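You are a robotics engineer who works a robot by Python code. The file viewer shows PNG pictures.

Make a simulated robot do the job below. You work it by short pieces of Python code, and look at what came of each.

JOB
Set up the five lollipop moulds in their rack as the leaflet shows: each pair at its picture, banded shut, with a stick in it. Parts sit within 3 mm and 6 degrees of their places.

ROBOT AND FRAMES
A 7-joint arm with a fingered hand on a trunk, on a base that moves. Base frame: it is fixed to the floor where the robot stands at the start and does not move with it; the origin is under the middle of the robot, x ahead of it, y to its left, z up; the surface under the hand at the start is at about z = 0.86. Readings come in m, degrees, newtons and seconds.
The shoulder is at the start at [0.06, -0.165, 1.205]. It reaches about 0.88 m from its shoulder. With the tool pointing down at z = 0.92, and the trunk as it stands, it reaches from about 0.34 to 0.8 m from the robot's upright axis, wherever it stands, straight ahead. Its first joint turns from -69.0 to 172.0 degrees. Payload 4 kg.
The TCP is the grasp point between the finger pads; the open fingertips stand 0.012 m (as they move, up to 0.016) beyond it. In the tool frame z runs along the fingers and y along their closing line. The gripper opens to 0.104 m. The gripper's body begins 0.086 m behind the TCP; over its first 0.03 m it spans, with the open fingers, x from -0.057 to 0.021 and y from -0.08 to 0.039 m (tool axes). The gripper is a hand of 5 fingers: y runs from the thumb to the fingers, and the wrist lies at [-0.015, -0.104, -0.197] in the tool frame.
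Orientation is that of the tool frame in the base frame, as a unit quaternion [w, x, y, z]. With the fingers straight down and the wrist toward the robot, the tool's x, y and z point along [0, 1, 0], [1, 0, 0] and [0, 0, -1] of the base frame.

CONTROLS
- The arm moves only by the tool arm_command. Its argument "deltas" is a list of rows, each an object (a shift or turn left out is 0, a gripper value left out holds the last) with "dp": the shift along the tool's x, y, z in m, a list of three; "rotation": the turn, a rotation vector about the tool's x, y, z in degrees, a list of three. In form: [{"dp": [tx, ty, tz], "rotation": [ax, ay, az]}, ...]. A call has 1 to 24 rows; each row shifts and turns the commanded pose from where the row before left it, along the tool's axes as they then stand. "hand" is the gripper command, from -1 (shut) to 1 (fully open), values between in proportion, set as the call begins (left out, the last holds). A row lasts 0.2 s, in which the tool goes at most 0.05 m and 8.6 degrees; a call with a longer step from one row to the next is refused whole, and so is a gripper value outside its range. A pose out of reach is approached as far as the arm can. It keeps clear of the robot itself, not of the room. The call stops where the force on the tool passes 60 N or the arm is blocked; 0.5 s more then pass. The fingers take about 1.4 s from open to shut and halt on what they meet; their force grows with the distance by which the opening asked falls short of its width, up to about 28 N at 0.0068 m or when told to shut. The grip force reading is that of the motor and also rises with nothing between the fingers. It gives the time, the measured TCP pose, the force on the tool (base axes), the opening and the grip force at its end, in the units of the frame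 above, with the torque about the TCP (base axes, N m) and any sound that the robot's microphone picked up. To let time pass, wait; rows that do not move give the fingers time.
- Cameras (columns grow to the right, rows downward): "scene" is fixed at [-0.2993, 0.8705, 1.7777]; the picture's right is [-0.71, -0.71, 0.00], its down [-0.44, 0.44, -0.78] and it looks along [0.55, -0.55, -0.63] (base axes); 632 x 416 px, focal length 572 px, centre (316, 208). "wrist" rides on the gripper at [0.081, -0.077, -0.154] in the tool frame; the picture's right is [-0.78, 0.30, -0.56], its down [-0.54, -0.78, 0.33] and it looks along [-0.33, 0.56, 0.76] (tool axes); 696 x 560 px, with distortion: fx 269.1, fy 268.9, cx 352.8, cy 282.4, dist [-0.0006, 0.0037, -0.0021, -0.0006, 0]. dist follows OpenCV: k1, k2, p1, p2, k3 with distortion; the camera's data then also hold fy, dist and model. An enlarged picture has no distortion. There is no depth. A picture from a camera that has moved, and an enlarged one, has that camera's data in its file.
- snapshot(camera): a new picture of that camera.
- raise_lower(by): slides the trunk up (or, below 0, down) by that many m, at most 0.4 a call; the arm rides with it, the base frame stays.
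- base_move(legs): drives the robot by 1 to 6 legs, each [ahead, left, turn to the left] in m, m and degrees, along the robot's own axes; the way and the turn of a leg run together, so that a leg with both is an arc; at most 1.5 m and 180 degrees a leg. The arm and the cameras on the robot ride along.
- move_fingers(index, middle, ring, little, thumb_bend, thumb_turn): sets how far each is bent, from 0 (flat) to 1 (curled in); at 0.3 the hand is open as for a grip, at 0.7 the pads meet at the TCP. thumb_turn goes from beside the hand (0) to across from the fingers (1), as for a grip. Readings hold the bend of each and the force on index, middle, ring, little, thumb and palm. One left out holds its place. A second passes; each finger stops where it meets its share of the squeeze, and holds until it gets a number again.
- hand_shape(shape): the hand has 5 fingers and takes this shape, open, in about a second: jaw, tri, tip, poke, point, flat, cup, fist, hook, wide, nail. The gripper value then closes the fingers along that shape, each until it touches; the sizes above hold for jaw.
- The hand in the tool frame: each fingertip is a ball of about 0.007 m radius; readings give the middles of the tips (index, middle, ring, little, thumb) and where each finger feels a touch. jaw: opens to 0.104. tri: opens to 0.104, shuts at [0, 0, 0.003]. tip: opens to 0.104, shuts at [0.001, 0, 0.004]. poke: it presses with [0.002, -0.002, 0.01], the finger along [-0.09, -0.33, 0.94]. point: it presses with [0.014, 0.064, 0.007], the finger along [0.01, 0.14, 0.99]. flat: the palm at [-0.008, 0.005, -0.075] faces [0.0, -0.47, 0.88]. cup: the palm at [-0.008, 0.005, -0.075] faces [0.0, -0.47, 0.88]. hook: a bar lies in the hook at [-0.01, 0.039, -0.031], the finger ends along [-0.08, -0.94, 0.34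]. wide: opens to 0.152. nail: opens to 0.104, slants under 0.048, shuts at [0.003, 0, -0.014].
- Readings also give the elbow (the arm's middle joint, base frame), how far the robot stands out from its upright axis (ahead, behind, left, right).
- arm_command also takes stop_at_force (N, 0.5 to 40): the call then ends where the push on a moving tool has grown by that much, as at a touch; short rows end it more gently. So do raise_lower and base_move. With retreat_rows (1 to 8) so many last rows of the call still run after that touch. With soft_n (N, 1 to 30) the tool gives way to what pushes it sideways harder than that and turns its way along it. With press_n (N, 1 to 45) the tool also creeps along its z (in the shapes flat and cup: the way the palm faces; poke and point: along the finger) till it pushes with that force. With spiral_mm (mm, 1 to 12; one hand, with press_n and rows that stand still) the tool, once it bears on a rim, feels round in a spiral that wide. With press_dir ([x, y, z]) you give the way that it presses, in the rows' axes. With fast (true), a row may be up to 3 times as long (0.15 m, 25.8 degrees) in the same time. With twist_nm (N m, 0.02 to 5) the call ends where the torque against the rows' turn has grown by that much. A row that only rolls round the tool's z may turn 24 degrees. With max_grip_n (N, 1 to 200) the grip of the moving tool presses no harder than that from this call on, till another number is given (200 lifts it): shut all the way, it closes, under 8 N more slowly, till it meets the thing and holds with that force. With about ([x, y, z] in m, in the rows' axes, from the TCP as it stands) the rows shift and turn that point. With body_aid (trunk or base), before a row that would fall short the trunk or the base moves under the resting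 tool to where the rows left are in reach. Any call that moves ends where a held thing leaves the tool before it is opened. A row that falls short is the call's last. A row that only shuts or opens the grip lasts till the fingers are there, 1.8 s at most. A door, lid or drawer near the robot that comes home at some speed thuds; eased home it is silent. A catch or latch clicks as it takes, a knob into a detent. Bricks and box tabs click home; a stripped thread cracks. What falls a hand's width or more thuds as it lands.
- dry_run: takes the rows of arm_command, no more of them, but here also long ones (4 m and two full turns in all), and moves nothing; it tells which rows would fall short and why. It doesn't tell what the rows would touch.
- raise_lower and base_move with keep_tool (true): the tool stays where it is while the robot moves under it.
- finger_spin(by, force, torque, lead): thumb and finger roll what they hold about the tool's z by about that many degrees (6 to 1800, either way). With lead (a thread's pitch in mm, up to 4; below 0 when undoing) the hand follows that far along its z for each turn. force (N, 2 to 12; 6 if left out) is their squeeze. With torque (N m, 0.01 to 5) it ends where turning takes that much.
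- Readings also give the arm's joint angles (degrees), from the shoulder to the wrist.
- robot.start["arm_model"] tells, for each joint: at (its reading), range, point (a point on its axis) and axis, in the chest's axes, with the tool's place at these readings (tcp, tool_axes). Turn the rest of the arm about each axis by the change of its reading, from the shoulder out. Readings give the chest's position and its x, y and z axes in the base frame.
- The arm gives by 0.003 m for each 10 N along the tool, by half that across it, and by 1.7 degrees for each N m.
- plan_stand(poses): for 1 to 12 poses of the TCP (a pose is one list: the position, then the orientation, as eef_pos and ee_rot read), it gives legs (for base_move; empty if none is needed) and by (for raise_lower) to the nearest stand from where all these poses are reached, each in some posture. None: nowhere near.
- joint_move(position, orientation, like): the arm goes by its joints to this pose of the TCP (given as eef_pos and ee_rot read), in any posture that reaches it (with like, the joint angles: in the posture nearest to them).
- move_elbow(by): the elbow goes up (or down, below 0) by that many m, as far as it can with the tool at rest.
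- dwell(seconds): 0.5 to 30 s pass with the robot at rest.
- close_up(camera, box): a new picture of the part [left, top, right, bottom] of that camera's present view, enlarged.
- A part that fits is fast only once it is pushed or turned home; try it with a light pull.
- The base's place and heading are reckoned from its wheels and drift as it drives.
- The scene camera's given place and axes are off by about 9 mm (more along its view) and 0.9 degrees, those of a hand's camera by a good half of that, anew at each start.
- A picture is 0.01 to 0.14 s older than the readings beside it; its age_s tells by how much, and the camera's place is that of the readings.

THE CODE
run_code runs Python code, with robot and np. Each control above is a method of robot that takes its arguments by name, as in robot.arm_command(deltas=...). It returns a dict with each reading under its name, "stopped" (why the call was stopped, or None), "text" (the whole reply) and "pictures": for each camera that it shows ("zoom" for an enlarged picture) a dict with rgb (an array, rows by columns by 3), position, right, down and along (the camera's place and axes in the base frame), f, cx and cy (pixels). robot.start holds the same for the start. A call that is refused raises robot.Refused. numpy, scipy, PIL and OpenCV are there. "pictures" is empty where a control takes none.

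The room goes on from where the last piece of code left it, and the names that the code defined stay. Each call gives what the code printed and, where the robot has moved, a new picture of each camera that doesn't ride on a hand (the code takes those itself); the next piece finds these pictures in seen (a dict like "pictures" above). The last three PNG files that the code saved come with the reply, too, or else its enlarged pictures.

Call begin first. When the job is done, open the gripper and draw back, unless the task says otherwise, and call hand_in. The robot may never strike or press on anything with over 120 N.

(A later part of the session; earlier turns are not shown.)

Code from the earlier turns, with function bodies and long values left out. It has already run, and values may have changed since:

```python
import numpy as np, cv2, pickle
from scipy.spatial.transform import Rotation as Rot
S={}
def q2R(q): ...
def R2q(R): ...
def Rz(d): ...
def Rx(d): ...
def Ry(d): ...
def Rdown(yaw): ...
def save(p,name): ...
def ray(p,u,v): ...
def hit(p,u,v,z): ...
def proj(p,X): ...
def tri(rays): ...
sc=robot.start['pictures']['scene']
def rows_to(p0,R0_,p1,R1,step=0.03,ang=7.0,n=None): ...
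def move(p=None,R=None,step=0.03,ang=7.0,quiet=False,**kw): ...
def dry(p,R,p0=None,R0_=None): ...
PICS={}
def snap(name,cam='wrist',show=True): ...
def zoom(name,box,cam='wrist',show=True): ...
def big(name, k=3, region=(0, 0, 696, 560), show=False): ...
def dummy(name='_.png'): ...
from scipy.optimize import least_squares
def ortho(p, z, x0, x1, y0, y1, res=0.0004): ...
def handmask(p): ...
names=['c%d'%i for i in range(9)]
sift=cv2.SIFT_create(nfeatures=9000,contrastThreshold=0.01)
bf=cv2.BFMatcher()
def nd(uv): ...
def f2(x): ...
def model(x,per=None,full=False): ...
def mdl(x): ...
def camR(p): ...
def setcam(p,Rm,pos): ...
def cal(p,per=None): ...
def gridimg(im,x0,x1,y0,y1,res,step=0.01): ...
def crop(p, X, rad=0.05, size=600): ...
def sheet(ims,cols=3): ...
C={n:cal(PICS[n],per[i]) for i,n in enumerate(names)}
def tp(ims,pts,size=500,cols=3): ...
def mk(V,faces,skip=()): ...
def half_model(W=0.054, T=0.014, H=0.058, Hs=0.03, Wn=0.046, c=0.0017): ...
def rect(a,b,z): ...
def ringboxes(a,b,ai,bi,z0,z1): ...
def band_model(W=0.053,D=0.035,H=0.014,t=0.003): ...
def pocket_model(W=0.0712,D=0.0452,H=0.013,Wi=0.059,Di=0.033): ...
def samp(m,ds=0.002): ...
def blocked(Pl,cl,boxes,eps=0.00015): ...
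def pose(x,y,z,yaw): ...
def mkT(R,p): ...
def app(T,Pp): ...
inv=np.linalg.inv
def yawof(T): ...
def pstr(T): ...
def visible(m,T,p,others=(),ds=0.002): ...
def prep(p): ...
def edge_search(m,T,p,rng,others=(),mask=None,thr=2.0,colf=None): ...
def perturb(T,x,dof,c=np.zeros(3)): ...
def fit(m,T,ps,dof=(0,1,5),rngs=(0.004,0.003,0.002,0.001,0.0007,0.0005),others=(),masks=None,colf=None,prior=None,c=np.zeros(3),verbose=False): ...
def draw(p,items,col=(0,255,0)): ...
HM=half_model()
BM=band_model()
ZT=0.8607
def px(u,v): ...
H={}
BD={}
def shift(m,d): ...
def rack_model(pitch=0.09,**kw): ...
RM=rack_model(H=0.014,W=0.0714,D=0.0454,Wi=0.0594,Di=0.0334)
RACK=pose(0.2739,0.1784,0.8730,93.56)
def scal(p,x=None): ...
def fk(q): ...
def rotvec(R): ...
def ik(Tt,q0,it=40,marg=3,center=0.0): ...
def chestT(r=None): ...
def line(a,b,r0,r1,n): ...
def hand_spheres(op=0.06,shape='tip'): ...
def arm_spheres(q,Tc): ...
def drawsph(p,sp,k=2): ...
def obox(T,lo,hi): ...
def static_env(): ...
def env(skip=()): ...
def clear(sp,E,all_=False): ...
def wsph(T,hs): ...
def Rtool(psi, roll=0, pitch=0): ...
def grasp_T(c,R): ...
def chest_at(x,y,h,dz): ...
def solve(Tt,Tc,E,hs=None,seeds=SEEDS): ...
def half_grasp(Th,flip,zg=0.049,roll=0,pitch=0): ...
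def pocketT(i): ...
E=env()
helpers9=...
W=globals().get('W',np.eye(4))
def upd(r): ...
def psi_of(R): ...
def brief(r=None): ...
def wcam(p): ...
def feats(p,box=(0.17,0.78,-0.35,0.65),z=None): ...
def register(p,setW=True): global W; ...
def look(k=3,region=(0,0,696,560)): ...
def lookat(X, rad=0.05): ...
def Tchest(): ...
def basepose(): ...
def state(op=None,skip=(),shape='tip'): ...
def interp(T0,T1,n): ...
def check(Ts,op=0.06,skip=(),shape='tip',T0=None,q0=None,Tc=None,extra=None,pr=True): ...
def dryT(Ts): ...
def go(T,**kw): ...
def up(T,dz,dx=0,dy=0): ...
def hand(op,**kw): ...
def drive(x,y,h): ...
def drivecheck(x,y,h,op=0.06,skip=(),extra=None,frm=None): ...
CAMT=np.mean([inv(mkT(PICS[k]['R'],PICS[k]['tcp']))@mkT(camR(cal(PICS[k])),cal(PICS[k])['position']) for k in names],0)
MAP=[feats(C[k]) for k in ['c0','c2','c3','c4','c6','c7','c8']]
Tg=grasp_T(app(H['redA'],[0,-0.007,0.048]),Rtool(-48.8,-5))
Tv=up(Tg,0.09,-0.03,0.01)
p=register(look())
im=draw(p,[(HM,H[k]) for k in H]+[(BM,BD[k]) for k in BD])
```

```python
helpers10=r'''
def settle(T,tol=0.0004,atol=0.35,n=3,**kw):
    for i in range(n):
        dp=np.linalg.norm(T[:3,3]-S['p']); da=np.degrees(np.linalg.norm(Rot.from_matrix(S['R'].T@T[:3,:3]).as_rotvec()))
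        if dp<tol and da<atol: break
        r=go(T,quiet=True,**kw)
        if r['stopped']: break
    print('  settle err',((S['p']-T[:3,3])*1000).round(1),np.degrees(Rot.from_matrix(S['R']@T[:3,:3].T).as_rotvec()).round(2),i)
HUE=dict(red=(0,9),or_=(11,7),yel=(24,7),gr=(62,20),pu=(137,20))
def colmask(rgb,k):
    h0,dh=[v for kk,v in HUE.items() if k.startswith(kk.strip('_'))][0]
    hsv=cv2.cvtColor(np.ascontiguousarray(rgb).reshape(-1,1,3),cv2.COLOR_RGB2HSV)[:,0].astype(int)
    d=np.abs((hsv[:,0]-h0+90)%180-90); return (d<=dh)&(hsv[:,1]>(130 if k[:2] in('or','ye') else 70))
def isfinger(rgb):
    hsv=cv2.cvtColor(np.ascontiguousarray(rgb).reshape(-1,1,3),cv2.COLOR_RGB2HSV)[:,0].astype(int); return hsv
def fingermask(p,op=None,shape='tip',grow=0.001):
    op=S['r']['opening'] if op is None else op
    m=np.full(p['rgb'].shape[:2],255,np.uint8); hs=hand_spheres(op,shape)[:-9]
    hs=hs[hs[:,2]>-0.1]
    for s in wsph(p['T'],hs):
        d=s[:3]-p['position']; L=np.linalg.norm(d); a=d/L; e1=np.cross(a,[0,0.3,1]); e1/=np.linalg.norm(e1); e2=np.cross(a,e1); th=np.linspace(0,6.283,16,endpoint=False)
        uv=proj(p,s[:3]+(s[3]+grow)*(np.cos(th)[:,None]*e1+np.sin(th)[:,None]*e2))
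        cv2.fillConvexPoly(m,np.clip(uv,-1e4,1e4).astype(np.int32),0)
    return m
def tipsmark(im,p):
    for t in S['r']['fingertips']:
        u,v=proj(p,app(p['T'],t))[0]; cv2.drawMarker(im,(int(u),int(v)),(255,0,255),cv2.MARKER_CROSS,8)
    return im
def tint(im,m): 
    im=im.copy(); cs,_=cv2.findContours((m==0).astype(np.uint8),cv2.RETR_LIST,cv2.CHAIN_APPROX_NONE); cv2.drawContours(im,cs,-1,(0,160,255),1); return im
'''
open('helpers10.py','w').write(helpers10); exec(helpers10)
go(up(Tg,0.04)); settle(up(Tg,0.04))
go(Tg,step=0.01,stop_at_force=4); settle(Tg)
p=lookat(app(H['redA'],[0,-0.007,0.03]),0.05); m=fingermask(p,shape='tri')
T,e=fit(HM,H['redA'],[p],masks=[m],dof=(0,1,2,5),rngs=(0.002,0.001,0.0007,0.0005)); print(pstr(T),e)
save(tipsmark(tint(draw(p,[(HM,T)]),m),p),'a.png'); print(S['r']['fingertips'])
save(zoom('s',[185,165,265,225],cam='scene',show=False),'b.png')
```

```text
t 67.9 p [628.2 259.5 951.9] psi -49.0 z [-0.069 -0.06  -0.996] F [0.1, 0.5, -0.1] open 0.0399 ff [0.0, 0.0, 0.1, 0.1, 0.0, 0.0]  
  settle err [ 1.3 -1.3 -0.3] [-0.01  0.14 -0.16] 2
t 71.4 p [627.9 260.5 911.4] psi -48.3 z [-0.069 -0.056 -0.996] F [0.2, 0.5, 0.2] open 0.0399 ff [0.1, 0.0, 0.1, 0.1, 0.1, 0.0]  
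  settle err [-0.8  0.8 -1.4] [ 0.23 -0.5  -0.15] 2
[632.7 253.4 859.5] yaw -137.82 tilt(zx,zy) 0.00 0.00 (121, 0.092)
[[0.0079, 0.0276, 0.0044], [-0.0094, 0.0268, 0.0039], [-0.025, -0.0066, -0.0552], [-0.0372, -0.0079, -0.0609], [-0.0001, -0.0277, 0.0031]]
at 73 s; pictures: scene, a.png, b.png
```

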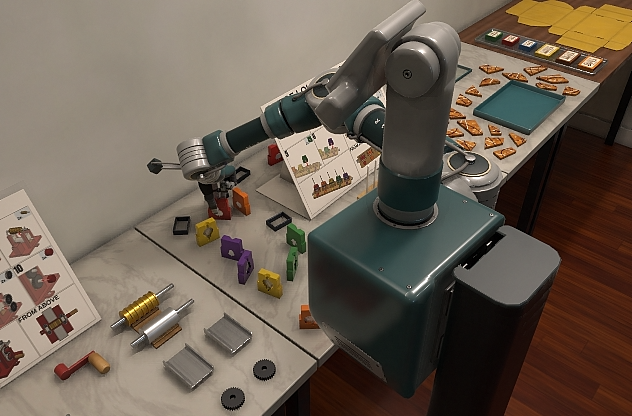

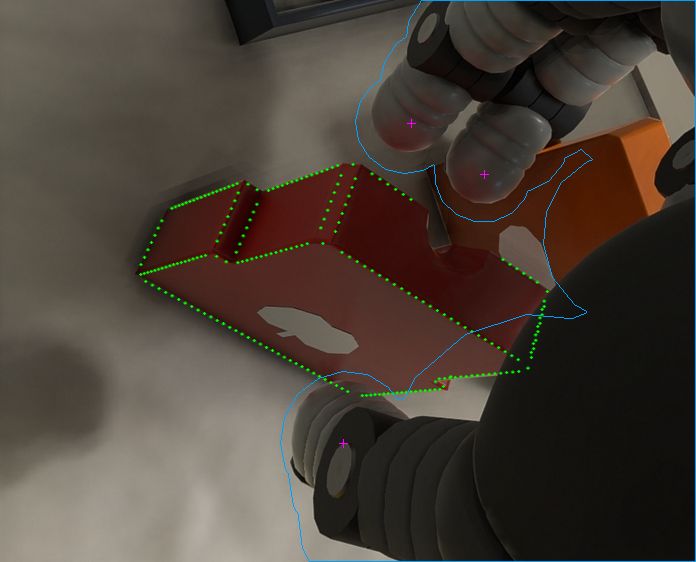

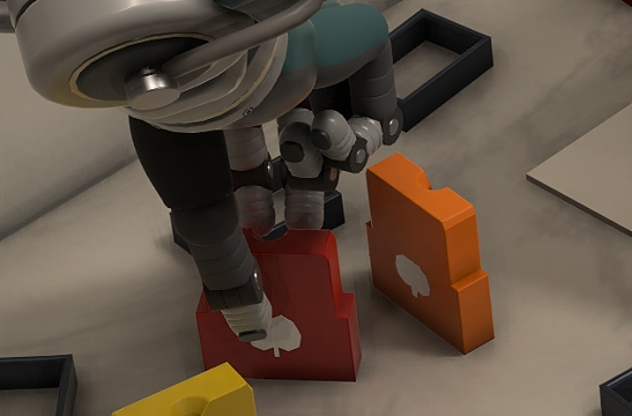

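```python
r=upd(robot.arm_command(deltas=[{}],hand=-1,max_grip_n=12)); brief(); print(r['fingertips'],r['grasp_force'])
print(r['text'])
p=lookat(app(H['redA'],[0,-0.007,0.03]),0.05); m=fingermask(p,shape='tri')
T,e=fit(HM,H['redA'],[p],masks=[m],dof=range(6),rngs=(0.003,0.002,0.001,0.0007,0.0005),c=np.array([0,-0.007,0.045])); print(pstr(T),e)
a=tipsmark(tint(draw(p,[(HM,T)]),m),p); G=inv(S['T'])@T
go(up(S['T'],0.03),step=0.008)
T=S['T']@G
p=lookat(app(T,[0,-0.007,0.03]),0.05); m=fingermask(p,shape='tri')
T,e=fit(HM,T,[p],masks=[m],dof=range(6),rngs=(0.003,0.002,0.001,0.0007,0.0005),c=np.array([0,-0.007,0.045])); print(pstr(T),e); G2=inv(S['T'])@T; print(G,G2)
save(np.hstack([a,tipsmark(tint(draw(p,[(HM,T)]),m),p)]),'a.png')
```

```text
t 74.3 p [628.1 260.3 910.8] psi -48.9 z [-0.057 -0.053 -0.997] F [0.6, 0.4, 0.4] open 0.0098 ff [3.1, 1.8, 0.0, 0.0, 4.4, 0.0]  
[[0.0089, 0.0105, 0.0039], [-0.0084, 0.0114, 0.0043], [-0.0255, -0.0065, -0.0559], [-0.0355, -0.0081, -0.0622], [-0.0001, -0.0151, 0.003]] 11.8
time_s: 74.3
eef_pos: [0.6289, 0.2638, 0.9108]
ee_rot: [0.015, 0.935, 0.352, -0.036]
ft_force: [0.6, 0.4, 0.4]
mean force: [-0.01, -0.1, 0.09]
torque: [-0.01, -0.03, 0.03]
opening: 0.0098
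grasp_force: 11.8
shape: tri
bend: [0.67, 0.67, 0.95, 0.96, 0.65, 1.0]
finger forces: [3.1, 1.8, 0.0, 0.0, 4.4, 0.0]
fingertips: [[0.0089, 0.0105, 0.0039], [-0.0084, 0.0114, 0.0043], [-0.0255, -0.0065, -0.0559], [-0.0355, -0.0081, -0.0622], [-0.0001, -0.0151, 0.003]]
touch: [[0.0097, 0.0052, 0.0043], [-0.0087, 0.0051, 0.0047], -, -, [-0.0007, -0.0097, 0.0035]]
joint angles: [90.9, 17.0, -119.9, 66.4, -114.5, 75.4, -72.6]
elbow: [0.3442, 0.1472, 1.2492]
joints allow a turn about the tool's z of: [40.0, -70.0]
trunk travel left (down, up): [-0.747, 0.163]
robot x, y, heading: [-0.0502, 0.3942, 0.4]
stands out: [0.724, 0.24, 0.24, 0.331]
chest position: [-0.0437, 0.3933, 1.2544]
chest axes: [[1.0, 0.0062, -0.0035], [-0.0062, 1.0, 0.0018], [0.0035, -0.0017, 1.0]]
[633.2 256.5 864.1] yaw -137.52 tilt(zx,zy) -1.16 1.82 (95, 0.086)
t 75.6 p [629.4 258.9 940.8] psi -49.0 z [-0.058 -0.051 -0.997] F [-0.2, -0.5, -0.8] open 0.0093 ff [6.8, 4.4, 0.1, 0.0, 11.2, 0.0]  
[631.9 256.5 893.4] yaw -135.44 tilt(zx,zy) 0.58 0.08 (94, 0.055)
[[-0.9971  0.0224 -0.0724  0.005 ]
 [ 0.025   0.9991 -0.0345  0.0061]
 [ 0.0715 -0.0362 -0.9968  0.0465]
 [ 0.      0.      0.      1.    ]] [[-0.9957  0.0616 -0.0687  0.0039]
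 [ 0.0613  0.9981  0.0065  0.0034]
 [ 0.069   0.0022 -0.9976  0.0472]
 [ 0.      0.      0.      1.    ]]
at 76 s; pictures: scene, a.png
```

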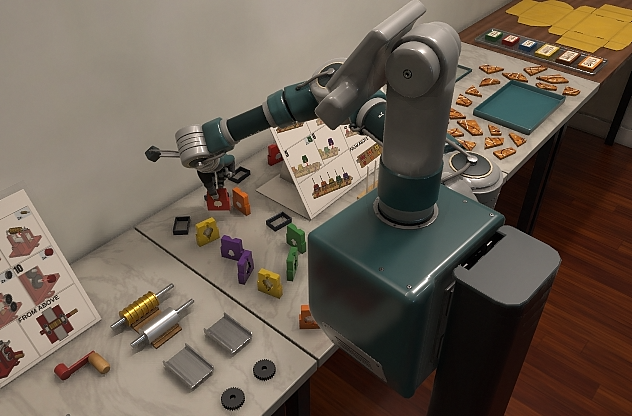

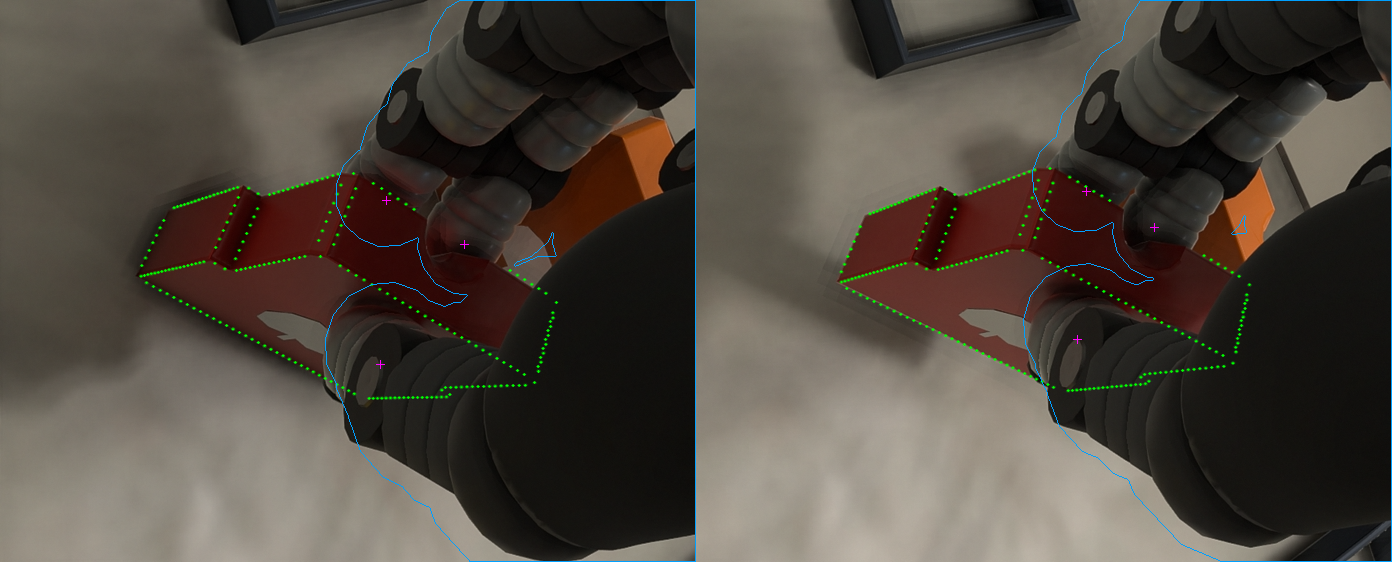

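```python
helpers11=r'''
def partmask(p,k,shape='tip',grow=0.0):
    m=fingermask(p,shape=shape,grow=grow); h,w=m.shape
    cm=colmask(cv2.GaussianBlur(p['rgb'],(0,0),1.2),k).reshape(h,w)
    dark=cv2.cvtColor(p['rgb'],cv2.COLOR_RGB2HSV)[...,2]
    f=((m==0)&~cm).astype(np.uint8); f=cv2.morphologyEx(f,cv2.MORPH_OPEN,np.ones((3,3),np.uint8)); f=cv2.dilate(f,cv2.getStructuringElement(cv2.MORPH_ELLIPSE,(13,13)))
    return np.where(f>0,0,255).astype(np.uint8)
def half_model2():
    m=half_model(); th=np.radians(np.linspace(180,360,9)); P_=[np.array([0.0075*np.cos(t),0.0075*np.sin(t),0.058]) for t in th]
    m['segs']+=list(zip(P_[:-1],P_[1:])); return m
def half_sph(G): 
    Pp=[(x,-0.007,z) for x in (-0.02,0,0.02) for z in (0.007,0.025,0.05)]; return np.c_[app(G,Pp),np.full(9,0.01)]
def camT(p): return mkT(camR(p),p['position'])
'''
open('helpers11.py','w').write(helpers11); exec(helpers11); HM=half_model2()
G=G2; Hold=H.pop('redA')
go(up(S['T'],0.09))
Tn=pocketT(0)@pose(0,0,0,180)   # near half: cavity away from the robot
Tp=Tn@inv(G); print(psi_of(Tp[:3,:3]),Tp[:3,3])
E=env()
for st in [(-0.2,0.39,0),(-0.25,0.39,0),(-0.2,0.3,0),(-0.15,0.39,-20),(-0.05,0.5,-30),(-0.2,0.39,-15)]:
    print(st,solve(Tp,chest_at(*st,0.05),E),solve(up(Tp,0.08),chest_at(*st,0.05),E))
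```

```text
t 76.7 p [ 626.6  258.7 1028.1] psi -49.0 z [-0.06  -0.052 -0.997] F [-1.0, -1.1, -1.5] open 0.0079 ff [7.0, 4.4, 0.0, 0.0, 11.2, 0.0]  
0.04678359317156613 [0.2702 0.1777 0.9204]
(-0.2, 0.39, 0) (np.float64(0.92), np.float64(0.14), 18, array([  5.,  25.,  -5., 126.,  15., -90.,  16.])) (np.float64(0.68), np.float64(0.22), 14, array([  89.,   71., -101.,  130., -135.,   68., -111.]))
(-0.25, 0.39, 0) (np.float64(1.03), np.float64(0.14), 21, array([  79.,   62., -103.,  116., -143.,   59., -108.])) (np.float64(1.17), np.float64(0.22), 23, array([  90.,   65., -101.,  121., -132.,   65., -114.]))
(-0.2, 0.3, 0) (np.float64(0.9), np.float64(0.14), 18, array([  8.,   9., -14., 126.,  -2., -96.,  14.])) (np.float64(0.66), np.float64(0.22), 13, array([  90.,   54., -102.,  131., -136.,   78.,  -97.]))
(-0.15, 0.39, -20) (np.float64(0.99), np.float64(0.14), 20, array([ 16.,  21., -29., 124.,  14., -90.,  17.])) (np.float64(0.76), np.float64(0.22), 15, array([  92.,   47., -104.,  129., -134.,   68., -108.]))
(-0.05, 0.5, -30) (np.float64(0.73), np.float64(0.14), 15, array([  75.,   62., -102.,  129., -146.,   52., -125.])) (np.float64(0.48), np.float64(0.22), 10, array([  89.,   65., -102.,  134., -130.,   57., -130.]))
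(-0.2, 0.39, -15) (np.float64(1.28), np.float64(0.14), 26, array([ 18.,  19., -24., 118.,  14., -89.,  16.])) (np.float64(1.1), np.float64(0.22), 22, array([  92.,   49., -103.,  122., -132.,   66., -111.]))
at 77 s; pictures: scene
```

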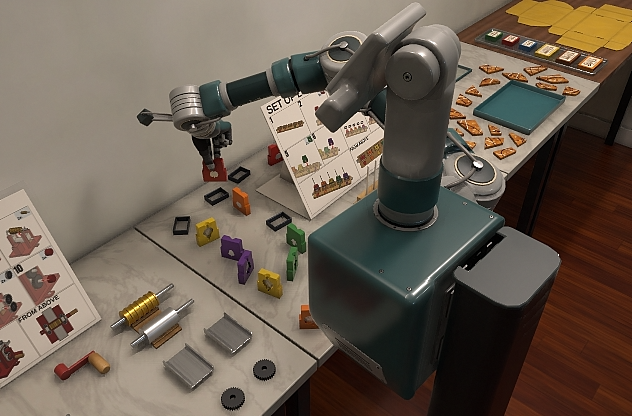

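```python
ex=half_sph(G)
T1=mkT(Rtool(-25,-3),[0.56,0.33,1.04]); check([T1],op=0.012,shape='tri',extra=ex); go(T1)
if drivecheck(-0.25,0.39,0,extra=ex)>0.04: drive(-0.25,0.39,0)
if drivecheck(-0.25,0.25,0,extra=ex)>0.04: drive(-0.25,0.25,0)
brief(); state(shape='tri')
p=register(look())
check([up(Tp,0.07),Tp],op=0.012,shape='tri')
if dryT([up(Tp,0.07),Tp]): go(up(Tp,0.06))
T=S['T']@G
p=lookat([app(T,[0,-0.007,0.03]),pocketT(0)[:3,3],pocketT(1)[:3,3]],0.045); m=partmask(p,'red','tri')
T,e=fit(HM,T,[p],masks=[m],dof=range(6),rngs=(0.003,0.002,0.001,0.0007,0.0005),c=np.array([0,-0.007,0.045])); print(pstr(T),e); print(inv(S['T'])@T)
save(tipsmark(tint(draw(p,[(HM,T),(RM,RACK)]),m),p),'a.png'); print(p['f'])
```

```text
hand 65 yelB #69, arm 147 wall, ikerr 0.3 q [ 108.   25. -116.   96. -113.   77.  -80.]
t 78.0 p [ 561.7  330.4 1043.4] psi -24.8 z [-0.025 -0.049 -0.998] F [1.0, -0.6, -0.1] open 0.0079 ff [6.8, 4.3, 0.0, 0.1, 11.1, 0.0]  
drive clearance (np.float64(0.07408215241844254), 'puB', np.int64(62))
base [-0.253  0.391  0.185] None
drive clearance (np.float64(0.07299981424645526), 'grA', np.int64(62))
base [-0.246  0.252  0.185] None
t 82.2 p [ 360.9  186.9 1042. ] psi -24.8 z [-0.029 -0.047 -0.998] F [0.0, 0.0, -0.8] open 0.0079 ff [7.8, 3.5, 0.0, 0.1, 11.5, 0.0]  
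q [ 108.    24.6 -115.8   95.9 -112.7   77.5  -80.3] hand [('grB', 112, 0), ('grA', 120, 0), ('rack', 150, 20)] arm [('grA', 244, 16), ('grB', 248, 16)]
reg 976 / 1777 scale 0.9962 dyaw -0.24 shift at centre [-0.4 -2.3]
  hand 90 rack #0, arm 210 rack, ikerr 0.0 q [ 107.   36. -122.  119. -130.   66.  -85.]
  hand 20 rack #0, arm 140 rack, ikerr 0.0 q [  98.   34. -125.  115. -140.   64.  -80.]
  dry: every row is in reach
t 84.2 p [270.5 179.2 980.9] psi -0.2 z [ 0.005 -0.068 -0.998] F [-0.6, -0.4, -0.9] open 0.008 ff [7.8, 3.5, 0.1, 0.1, 11.4, 0.0]  
[276.0 181.3 933.5] yaw -86.18 tilt(zx,zy) -1.01 -0.93 (106, 0.06)
[[-0.9941  0.0688 -0.084   0.0054]
 [ 0.0701  0.9975 -0.0121  0.0052]
 [ 0.083  -0.0179 -0.9964  0.0472]
 [ 0.      0.      0.      1.    ]]
949.6
at 84 s; pictures: scene, a.png
```

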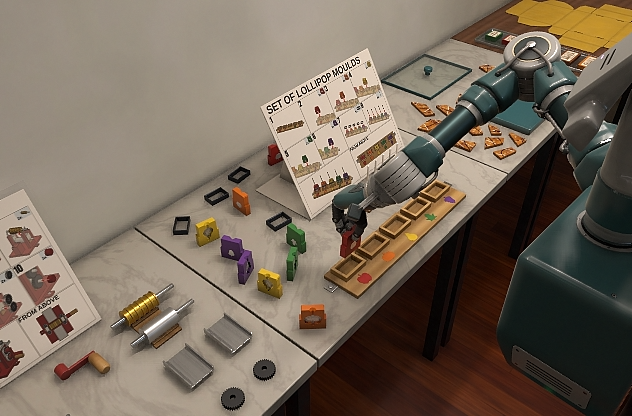

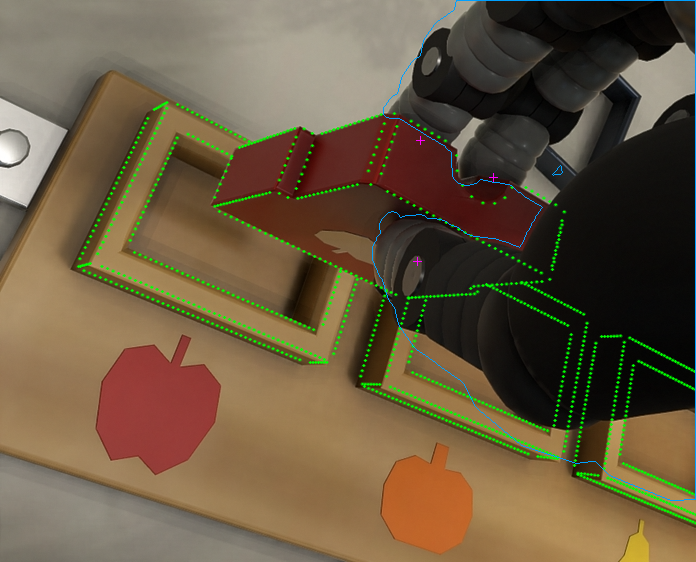

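```python
helpers12=r'''
def movecam(p,x,c):
    dR=Rot.from_rotvec(x[3:]).as_matrix(); q=setcam(p,dR@camR(p),c+dR@(p['position']-c)+x[:3])
    if 'T' in p: q['T']=mkT(dR,c-dR@c+x[:3])@p['T']
    return q
def fitcam(ps,items,masks=None,others=(),prior=(0.002,0.002,0.001,0.002,0.002,0.004),c=None,rngs=(0.003,0.002,0.001,0.0007,0.0005),pw=0.1):
    x=np.zeros(6); c=ps[0]['position'] if c is None else np.array(c)
    for p in ps: prep(p)
    for rng in rngs:
        D=[]
        for i,p in enumerate(ps):
            q=movecam(p,x,c)
            for j,(m,T) in enumerate(items):
                d=edge_search(m,T,q,rng,list(others)+[o for jj,o in enumerate(items) if jj!=j],None if masks is None else masks[i])
                if d is not None and len(d[0]): D.append((i,app(T,d[0]),d))
        def res(x):
            qs=[movecam(p,x,c) for p in ps]
            return np.concatenate([((proj(qs[i],X)-d[1])*d[2]).sum(1)/d[4]*1000*d[3] for i,X,d in D]+[np.repeat(x/np.array(prior)*pw,25)])
        s=least_squares(res,x,loss='cauchy',f_scale=rng*1000/3,x_scale=0.001,max_nfev=15); x=s.x
    return [movecam(p,x,c) for p in ps],x,(len(s.fun)-150,round(float(np.median(np.abs(s.fun[:-150]))),3))
def sceneat(X,half_h=35):
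    u,v=proj(scal(sc),X)[0]; w=half_h*632/416; u=np.clip(u,w,632-w); v=np.clip(v,half_h,416-half_h)
    return scal(zoom('last_s',[u-w,v-half_h,u+w,v+half_h],cam='scene',show=False))
def robotmask(p,shape='tip'):
    q=dict(p); q['T']=S['T']; m=np.full(p['rgb'].shape[:2],255,np.uint8)
    for s in np.vstack([wsph(S['T'],hand_spheres(S['r']['opening'],shape)),arm_spheres(S['q'],Tchest())]):
        u,v=proj(p,s[:3])[0]; cv2.circle(m,(int(u),int(v)),int((s[3]+0.001)*p['f']/((s[:3]-p['position'])@p['along'])),0,-1)
    return m
def maskpart(p,m,k):
    h,w=m.shape; cm=colmask(cv2.GaussianBlur(p['rgb'],(0,0),1.2),k).reshape(h,w)
    f=((m==0)&~cm).astype(np.uint8); f=cv2.morphologyEx(f,cv2.MORPH_OPEN,np.ones((3,3),np.uint8)); f=cv2.dilate(f,cv2.getStructuringElement(cv2.MORPH_ELLIPSE,(7,7)))
    return np.where(f>0,0,255).astype(np.uint8)
'''
open('helpers12.py','w').write(helpers12); exec(helpers12)
pts=[H['orA'][:3,3],H['yelA'][:3,3]+[0.03,-0.02,0.03],H['yelB'][:3,3]+[0.04,-0.02,0.02],H['orB'][:3,3]+[0.06,-0.05,0.02],H['grB'][:3,3]+[0.03,0,0.03],pocketT(0)[:3,3],pocketT(2)[:3,3],pocketT(4)[:3,3]]
ps=[sceneat(X) for X in pts]; ms=[robotmask(p,'tri') for p in ps]
items=[(HM,H[k]) for k in H if k!='redB']+[(RM,RACK)]
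qs,x,e=fitcam(ps,items,ms,others=[(HM,S['T']@G)],prior=(0.005,)*3+(0.01,)*3,c=[0.4,0.2,0.88],pw=0.02); print(x,e)
Rn=camR(qs[0]); SCAL=np.r_[Rot.from_matrix(Rn@camR(sc).T).as_rotvec(),qs[0]['position']-sc['position']]; print(SCAL)
save(sheet([tint(draw(q,items),m) for q,m in zip(qs,ms)],3),'a.png')
```

```text
[-0.0041  0.0033  0.0046  0.0043  0.0055 -0.0013] (4084, 0.11)
[ 0.0082  0.0039 -0.0112 -0.0027 -0.0038  0.0051]
at 84 s; pictures: a.png
```

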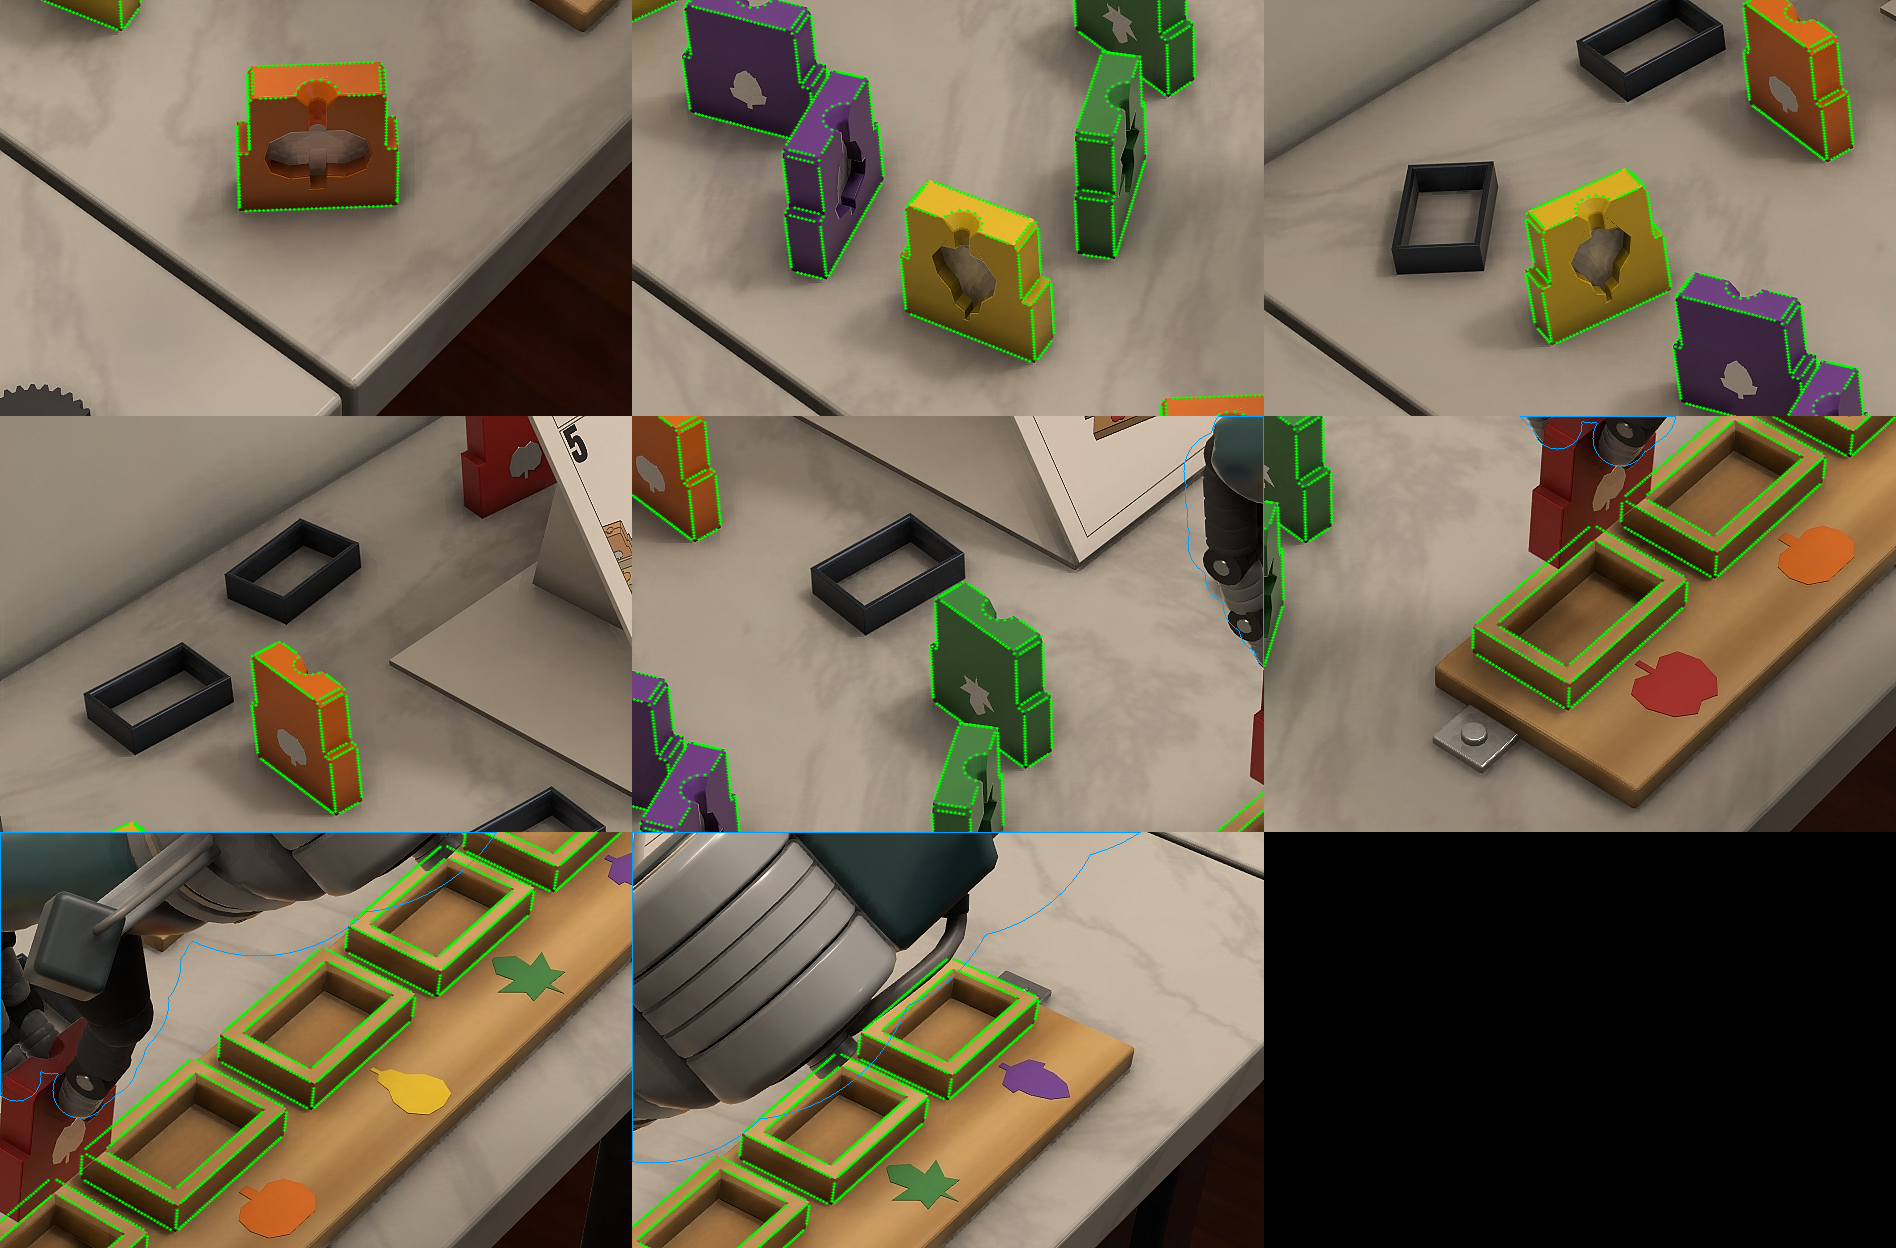

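```python
helpers13=r'''
CH=np.array([0,-0.007,0.03])
def rel(T,Tt,c=None):
    # error of T against Tt: in the target's axes (mm, degrees)
    D=inv(Tt)@T; c=np.zeros(3) if c is None else np.array(c)
    return np.r_[(app(D,c)-c)*1000,np.degrees(Rot.from_matrix(D[:3,:3]).as_rotvec())].round(2)
def placed_items(): return [(HM,H[k]) for k in H]+[(BM,BD[k]) for k in BD]
def meas_half(k,i,T=None,shape='tip',show=None,scene=True,rng0=0.003):
    T=S['T']@G if T is None else T
    p=lookat([app(T,CH),pocketT(i)[:3,3]],0.05); mp=partmask(p,k,shape); oth=placed_items()
    (p,),x,e0=fitcam([p],[(RM,RACK)],[fingermask(p,shape=shape,grow=0.001)],others=oth+[(HM,T)],c=app(T,CH),prior=(0.002,0.002,0.001,0.003,0.003,0.004),pw=0.05)
    T=p['T']@inv(S['T'])@T; ps=[p]; ms=[mp]
    if scene:
        s=sceneat(app(T,CH)); ps.append(s); ms.append(maskpart(s,robotmask(s,shape),k))
    T,e=fit(HM,T,ps,masks=ms,dof=range(6),others=oth+[(RM,RACK)],rngs=(rng0,0.002,0.001,0.0007,0.0005),c=np.array([0,-0.007,0.045]),prior=(0.004,)*3+(0.1,)*3)
    S['Tv']=p['T']; S['Gv']=inv(p['T'])@T
    if show:
        ims=[tint(draw(q,[(HM,T),(RM,RACK)]+oth),m) for q,m in zip(ps,ms)]
        save(np.hstack([cv2.resize(im,(int(im.shape[1]*562/im.shape[0]),562)) for im in ims]),show)
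    S['mi']=(np.r_[x[:3]*1000,np.degrees(x[3:])].round(2),e0,e)
    return T
'''
open('helpers13.py','w').write(helpers13); exec(helpers13)
go(up(Tp,0.03),step=0.01)
T=meas_half('red',0,shape='tri',show='a.png'); print(rel(T,Tn),S['mi']); print(S['Gv'])
T=meas_half('red',0,shape='tri',scene=False); print(rel(T,Tn),S['mi']); print(S['Gv'])
log=[]
for d in [(0,0,0),(0.001,0,0),(0.001,0,0),(-0.001,0,0),(-0.001,0,0),(0,0.001,0),(0,0.001,0),(0,-0.001,0),(0,-0.001,0),(0,0,0.001),(0,0,-0.001)]:
    r=upd(robot.arm_command(deltas=[{'dp':list(map(float,S['R'].T@np.array(d)))}]))
    T=meas_half('red',0,shape='tri'); print(d,'read',(S['p']*1000).round(1),'tool vis',(S['Tv'][:3,3]*1000).round(1),'part',(app(T,[0,-0.007,0.045])*1000).round(1),rel(T,Tn)[3:],r['robot x, y, heading'])
```

```text
t 85.4 p [271.3 178.6 950.2] psi -0.2 z [ 0.005 -0.071 -0.997] F [0.2, -0.1, -0.6] open 0.008 ff [7.8, 3.4, 0.0, 0.0, 11.4, 0.0]  
[ 0.69  4.05 27.29  0.6   0.77  0.19] (array([ 0.32, -1.89, -0.63,  0.1 ,  0.12,  0.04]), (214, 0.053), (385, 0.055))
[[-0.9943  0.0673 -0.083   0.0047]
 [ 0.0681  0.9977 -0.0063  0.0062]
 [ 0.0823 -0.0119 -0.9965  0.0491]
 [ 0.      0.      0.      1.    ]]
[ 0.21  3.83 28.35  0.82  1.    0.35] (array([ 0.31, -1.88, -0.61,  0.1 ,  0.13,  0.05]), (215, 0.047), (259, 0.023))
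[[-0.9937  0.0698 -0.0873  0.0051]
 [ 0.0709  0.9974 -0.0098  0.0059]
 [ 0.0864 -0.0159 -0.9961  0.048 ]
 [ 0.      0.      0.      1.    ]]
(0, 0, 0) read [271.  178.8 950.5] tool vis [271.3 176.8 949.8] part [270.5 176.8 944.9] [0.59 0.87 0.19] [-0.245, 0.2523, 0.4]
(0.001, 0, 0) read [272.3 177.9 950.9] tool vis [273.1 175.4 951.4] part [271.8 176.9 945.1] [0.62 1.   0.  ] [-0.245, 0.2523, 0.4]
(0.001, 0, 0) read [272.7 178.2 949.3] tool vis [272.9 176.9 949. ] part [272.2 176.8 944.5] [0.6  0.83 0.02] [-0.245, 0.2523, 0.4]
(-0.001, 0, 0) read [270.8 177.7 949.3] tool vis [272.4 174.8 948.5] part [271.3 176.6 944.9] [-0.35  0.83  1.96] [-0.245, 0.2523, 0.4]
(-0.001, 0, 0) read [270.7 177.6 949.3] tool vis [272.3 174.6 948.6] part [271.3 176.3 944.9] [-0.56  0.88  2.36] [-0.245, 0.2523, 0.4]
(0, 0.001, 0) read [269.3 179.1 949.7] tool vis [270.4 176.8 946.1] part [268.8 179.8 947.8] [ 0.11 -0.2   1.14] [-0.245, 0.2523, 0.4]
(0, 0.001, 0) read [270.  179.7 949.1] tool vis [270.8 179.  948. ] part [269.3 180.4 946.7] [ 0.17 -0.22  0.76] [-0.245, 0.2523, 0.4]
(0, -0.001, 0) read [271.1 179.4 950.1] tool vis [271.8 177.6 950.6] part [270.  178.2 945.3] [-0.29  0.72  1.78] [-0.245, 0.2523, 0.4]
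(0, -0.001, 0) read [269.8 178.8 950.3] tool vis [271.1 178.1 949.3] part [269.8 176.7 944.1] [0.34 0.57 0.1 ] [-0.245, 0.2523, 0.4]
(0, 0, 0.001) read [269.2 177.5 951.8] tool vis [270.9 175.4 951.9] part [270.9 175.9 943. ] [0.16 0.6  0.29] [-0.245, 0.2523, 0.4]
(0, 0, -0.001) read [270.6 177.7 949. ] tool vis [272.5 176.3 948.1] part [269.6 177.3 945.1] [0.33 0.5  0.67] [-0.245, 0.2523, 0.4]
at 91 s; pictures: scene, a.png
```

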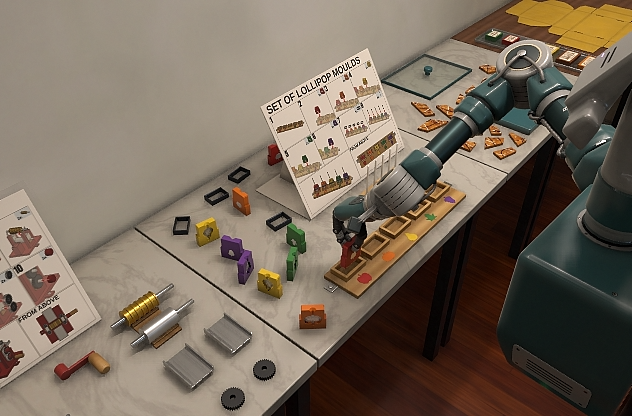

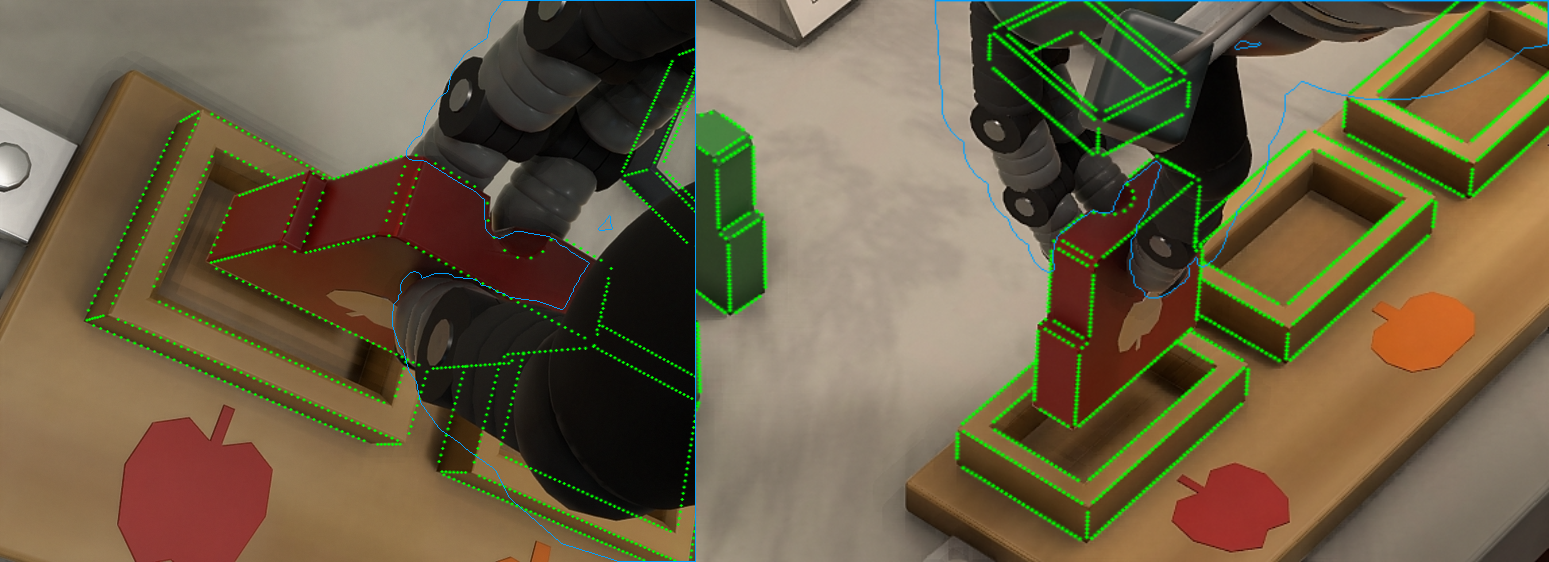

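```python
helpers14=r'''
def orth(T):
    U,_,V=np.linalg.svd(T[:3,:3]); return mkT(U@V,T[:3,3])
def send(rows,**kw):
    Tc=S['Tc'].copy()
    for rw in rows: Tc=Tc@mkT(Rot.from_rotvec(np.radians(rw.get('rotation',[0,0,0]))).as_matrix(),rw.get('dp',[0,0,0]))
    r=upd(robot.arm_command(deltas=rows,**kw))
    off=np.linalg.norm(Tc[:3,3]-S['p'])>0.004 or np.degrees(np.linalg.norm(Rot.from_matrix(Tc[:3,:3].T@S['R']).as_rotvec()))>1.5
    if r['stopped'] or off or 'press_n' in kw or 'soft_n' in kw: 
        if off and not r['stopped']: print('  resync',rel(S['T'],Tc))
        Tc=S['T'].copy()
    S['Tc']=orth(Tc); return r
def go(T,step=0.03,ang=7.0,quiet=False,still=0,**kw):
    Tc=S['Tc']; rows=rows_to(Tc[:3,3],Tc[:3,:3],T[:3,3],T[:3,:3],step,ang)+[{}]*still
    while rows:
        r=send(rows[:24],**kw); rows=rows[24:]
        if r['stopped']: break
    if not quiet or r['stopped']: brief(r)
    return r
def sync(): S['Tc']=S['T'].copy()
def hand(op,**kw): return send([{}],hand=float(np.clip(op/0.104*2-1,-1,1)),**kw)
def mforce(sec=0.6):
    r=upd(robot.dwell(seconds=sec)); return np.array(r.get('mean force',r['ft_force']))
def wcam(p):
    if p.get('w'): return p
    p=cal(p); q=setcam(p,W[:3,:3]@camR(p),app(W,p['position'])); q['w']=True; q['T']=camT(q)@inv(CAMT); return q
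def toolcam(p,Tt):
    Tq=Tt@CAMT; q=setcam(p,Tq[:3,:3],Tq[:3,3]); q['T']=Tt; return q
def joint_fit(m,G0,p,mp,mw,items,sc_=None,ms=None,Tt0=None,rngs=(0.002,0.0015,0.001,0.001,0.0007,0.0005),gprior=(0.002,0.002,0.002,0.05,0.05,0.05),tprior=(0.001,0.001,0.001,0.003,0.003,0.003),c=CH,fixitems=None):
    # unknown: tool pose (world) and the held part's pose in the tool
    Tt0=p['T'] if Tt0 is None else Tt0; x=np.zeros(12); prep(p); six=range(6); fixitems=items if fixitems is None else fixitems
    def un(x): Tt=perturb(Tt0,x[:6],six); G_=perturb(G0,x[6:],six,c); return Tt,G_
    for rng in rngs:
        Tt,G_=un(x); q=toolcam(p,Tt); T=Tt@G_; D=[]
        for j,(mm,TT) in enumerate(fixitems):
            d=edge_search(mm,TT,q,rng,[o for o in items if o[1] is not TT]+[(m,T)],mw)
            if d is not None and len(d[0]): D.append((0,app(TT,d[0]),d))
        d=edge_search(m,T,q,rng,items,mp)
        if d is not None and len(d[0]): D.append((1,d[0],d))
        if sc_ is not None:
            d=edge_search(m,T,sc_,rng,items,ms)
            if d is not None and len(d[0]): D.append((2,d[0],d))
        def res(x):
            Tt,G_=un(x); q=toolcam(p,Tt); T=Tt@G_; out=[]
            for t,X,d in D:
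                uv=proj(q,X) if t==0 else proj(q if t==1 else sc_,app(T,X))
                out.append(((uv-d[1])*d[2]).sum(1)/d[4]*1000*d[3])
            return np.concatenate(out+[np.repeat(x/np.r_[tprior,gprior]*0.06,25)])
        s=least_squares(res,x,loss='cauchy',f_scale=rng*1000/3,x_scale=0.001,max_nfev=12); x=s.x
    Tt,G_=un(x); r=np.abs(s.fun[:-300]); ty=np.concatenate([np.full(len(X),t) for t,X,d in D])
    info=[(int((ty==t).sum()),int((r[ty==t]<0.15).sum())) for t in range(3)]
    return Tt,G_,info
def pics_for(T,X2,k,shape,scene=True,c=CH,rad=0.05):
    p=lookat([app(T,c),*X2],rad); mp=partmask(p,k,shape) if k else fingermask(p,shape=shape,grow=0.0); mw=fingermask(p,shape=shape,grow=0.001); s=ms=None
    if scene: s=sceneat(app(T,c)); ms=robotmask(s,shape); ms=maskpart(s,ms,k) if k else ms
    return p,mp,mw,s,ms
def showfit(name,pk,Tt,m,G_,items):
    p,mp,mw,s,ms=pk; its=[(m,Tt@G_)]+items; ims=[tint(draw(toolcam(p,Tt),its),mp)]
    if s is not None: ims.append(draw(s,its))
    save(np.hstack([cv2.resize(im,(int(im.shape[1]*562/im.shape[0]),562)) for im in ims]),name)
def near_items(X,r=0.16): return [(RM,RACK)]+[o for o in placed_items() if np.linalg.norm(o[1][:3,3]-X)<r]
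def meas_half(k,i,shape='tip',show=None,scene=True,rng0=0.002):
    global G
    T=S['Tc']@G; pk=pics_for(T,[pocketT(i)[:3,3]],k,shape,scene); items=near_items(pocketT(i)[:3,3]); p,mp,mw,s,ms=pk
    best=None
    for Tt0 in (p['T'],S['Tc']):
        o=joint_fit(HM,G,p,mp,mw,items,s,ms,Tt0=Tt0,rngs=(rng0,0.0015,0.001,0.001,0.0007,0.0005),fixitems=items[:1])
        if best is None or sum(b for a,b in o[2])>sum(b for a,b in best[2]): best=o
    Tt,G,info=best; S['Tv']=Tt; S['mi']=info
    if show: showfit(show,pk,Tt,HM,G,items)
    return Tt@G
def rebase():
    # take the visual tool pose as the commanded one, and shift the odometry to match in the plane
    S['Tc']=orth(S['Tv'])
'''
open('helpers14.py','w').write(helpers14); exec(helpers14)
G=orth(np.array([[-0.9943,0.0673,-0.083,0.0047],[0.0681,0.9977,-0.0063,0.0062],[0.0823,-0.0119,-0.9965,0.0491],[0,0,0,1]]))
W=pose(0.0005,-0.0017,0,0)@W; upd(S['r']); sync()
for d in [(0,0,0),(0,0,0),(0.001,0,0),(0.001,0,0),(-0.001,0,0),(-0.001,0,0),(0,0.001,0),(0,0.001,0),(0,-0.001,0),(0,-0.001,0),(0,0,0.001),(0,0,-0.001)]:
    go(up(S['Tc'],d[2],d[0],d[1]),quiet=True)
    T=meas_half('red',0,shape='tri',show='a.png'); rebase(); print(d,'read',(S['p']*1000).round(1),'tool vis',(S['Tv'][:3,3]*1000).round(1),'part',(app(T,[0,-0.007,0.0])*1000).round(1),rel(T,Tn)[3:],S['mi'],(G[:3,3]*1000).round(1))
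```

```text
(0, 0, 0) read [271.  176.  948.9] tool vis [271.6 176.8 949. ] part [269.8 177.6 899.4] [0.26 0.56 0.53] [(215, 161), (110, 87), (124, 64)] [ 4.8  5.  49.3]
(0, 0, 0) read [271.  176.  948.9] tool vis [271.6 176.8 948.9] part [269.8 177.7 899.4] [0.24 0.57 0.61] [(215, 162), (110, 88), (125, 68)] [ 4.8  5.  49.3]
(0.001, 0, 0) read [271.3 176.9 950.3] tool vis [272.9 177.1 948.8] part [270.9 178.1 899.7] [0.22 0.5  0.5 ] [(217, 160), (111, 87), (125, 69)] [ 4.9  4.8 48.9]
(0.001, 0, 0) read [273.9 177.3 949.1] tool vis [273.8 176.9 950.1] part [272.4 177.6 899.4] [0.59 0.65 0.19] [(226, 182), (115, 87), (126, 60)] [ 4.4  5.2 50.4]
(-0.001, 0, 0) read [273.8 177.4 949.2] tool vis [273.9 177.2 950.2] part [272.5 177.9 899.6] [0.18 0.57 0.54] [(222, 173), (116, 94), (125, 59)] [ 4.5  5.3 50.3]
(-0.001, 0, 0) read [270.8 176.5 949.9] tool vis [272.3 176.1 948.6] part [270.6 176.9 898.8] [0.13 0.66 0.49] [(218, 163), (109, 87), (124, 64)] [ 4.7  5.1 49.6]
(0, 0.001, 0) read [270.5 178.7 949.7] tool vis [272.1 177.7 949.1] part [270.4 178.5 899.9] [0.4  0.48 0.37] [(213, 158), (111, 81), (121, 66)] [ 4.7  4.9 49. ]
(0, 0.001, 0) read [270.7 180.2 949.7] tool vis [271.7 179.6 949.2] part [269.9 180.5 900.4] [0.41 0.43 0.27] [(209, 159), (109, 79), (123, 66)] [ 4.8  4.8 48.6]
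(0, -0.001, 0) read [272.  178.  949.3] tool vis [272.5 177.9 948.7] part [270.6 178.9 899.8] [0.26 0.36 0.55] [(215, 153), (110, 85), (124, 67)] [ 5.   4.9 48.6]
(0, -0.001, 0) read [270.9 176.4 949.6] tool vis [272.3 176.9 947.9] part [269.9 178.4 899.6] [-0.02  0.85  0.73] [(215, 160), (111, 83), (126, 67)] [ 5.6  4.5 48.1]
(0, 0, 0.001) read [271.3 177.6 949.3] tool vis [272.2 176.4 949.5] part [270.3 177.6 899.8] [-0.03  1.19  0.6 ] [(218, 165), (110, 88), (123, 60)] [ 5.2  4.8 49.5]
(0, 0, -0.001) read [271.6 177.  950.9] tool vis [272.  176.7 949. ] part [269.6 178.5 900.7] [-0.01  1.22  0.72] [(215, 163), (111, 84), (124, 65)] [ 5.7  4.4 48. ]
at 96 s; pictures: scene, a.png
```

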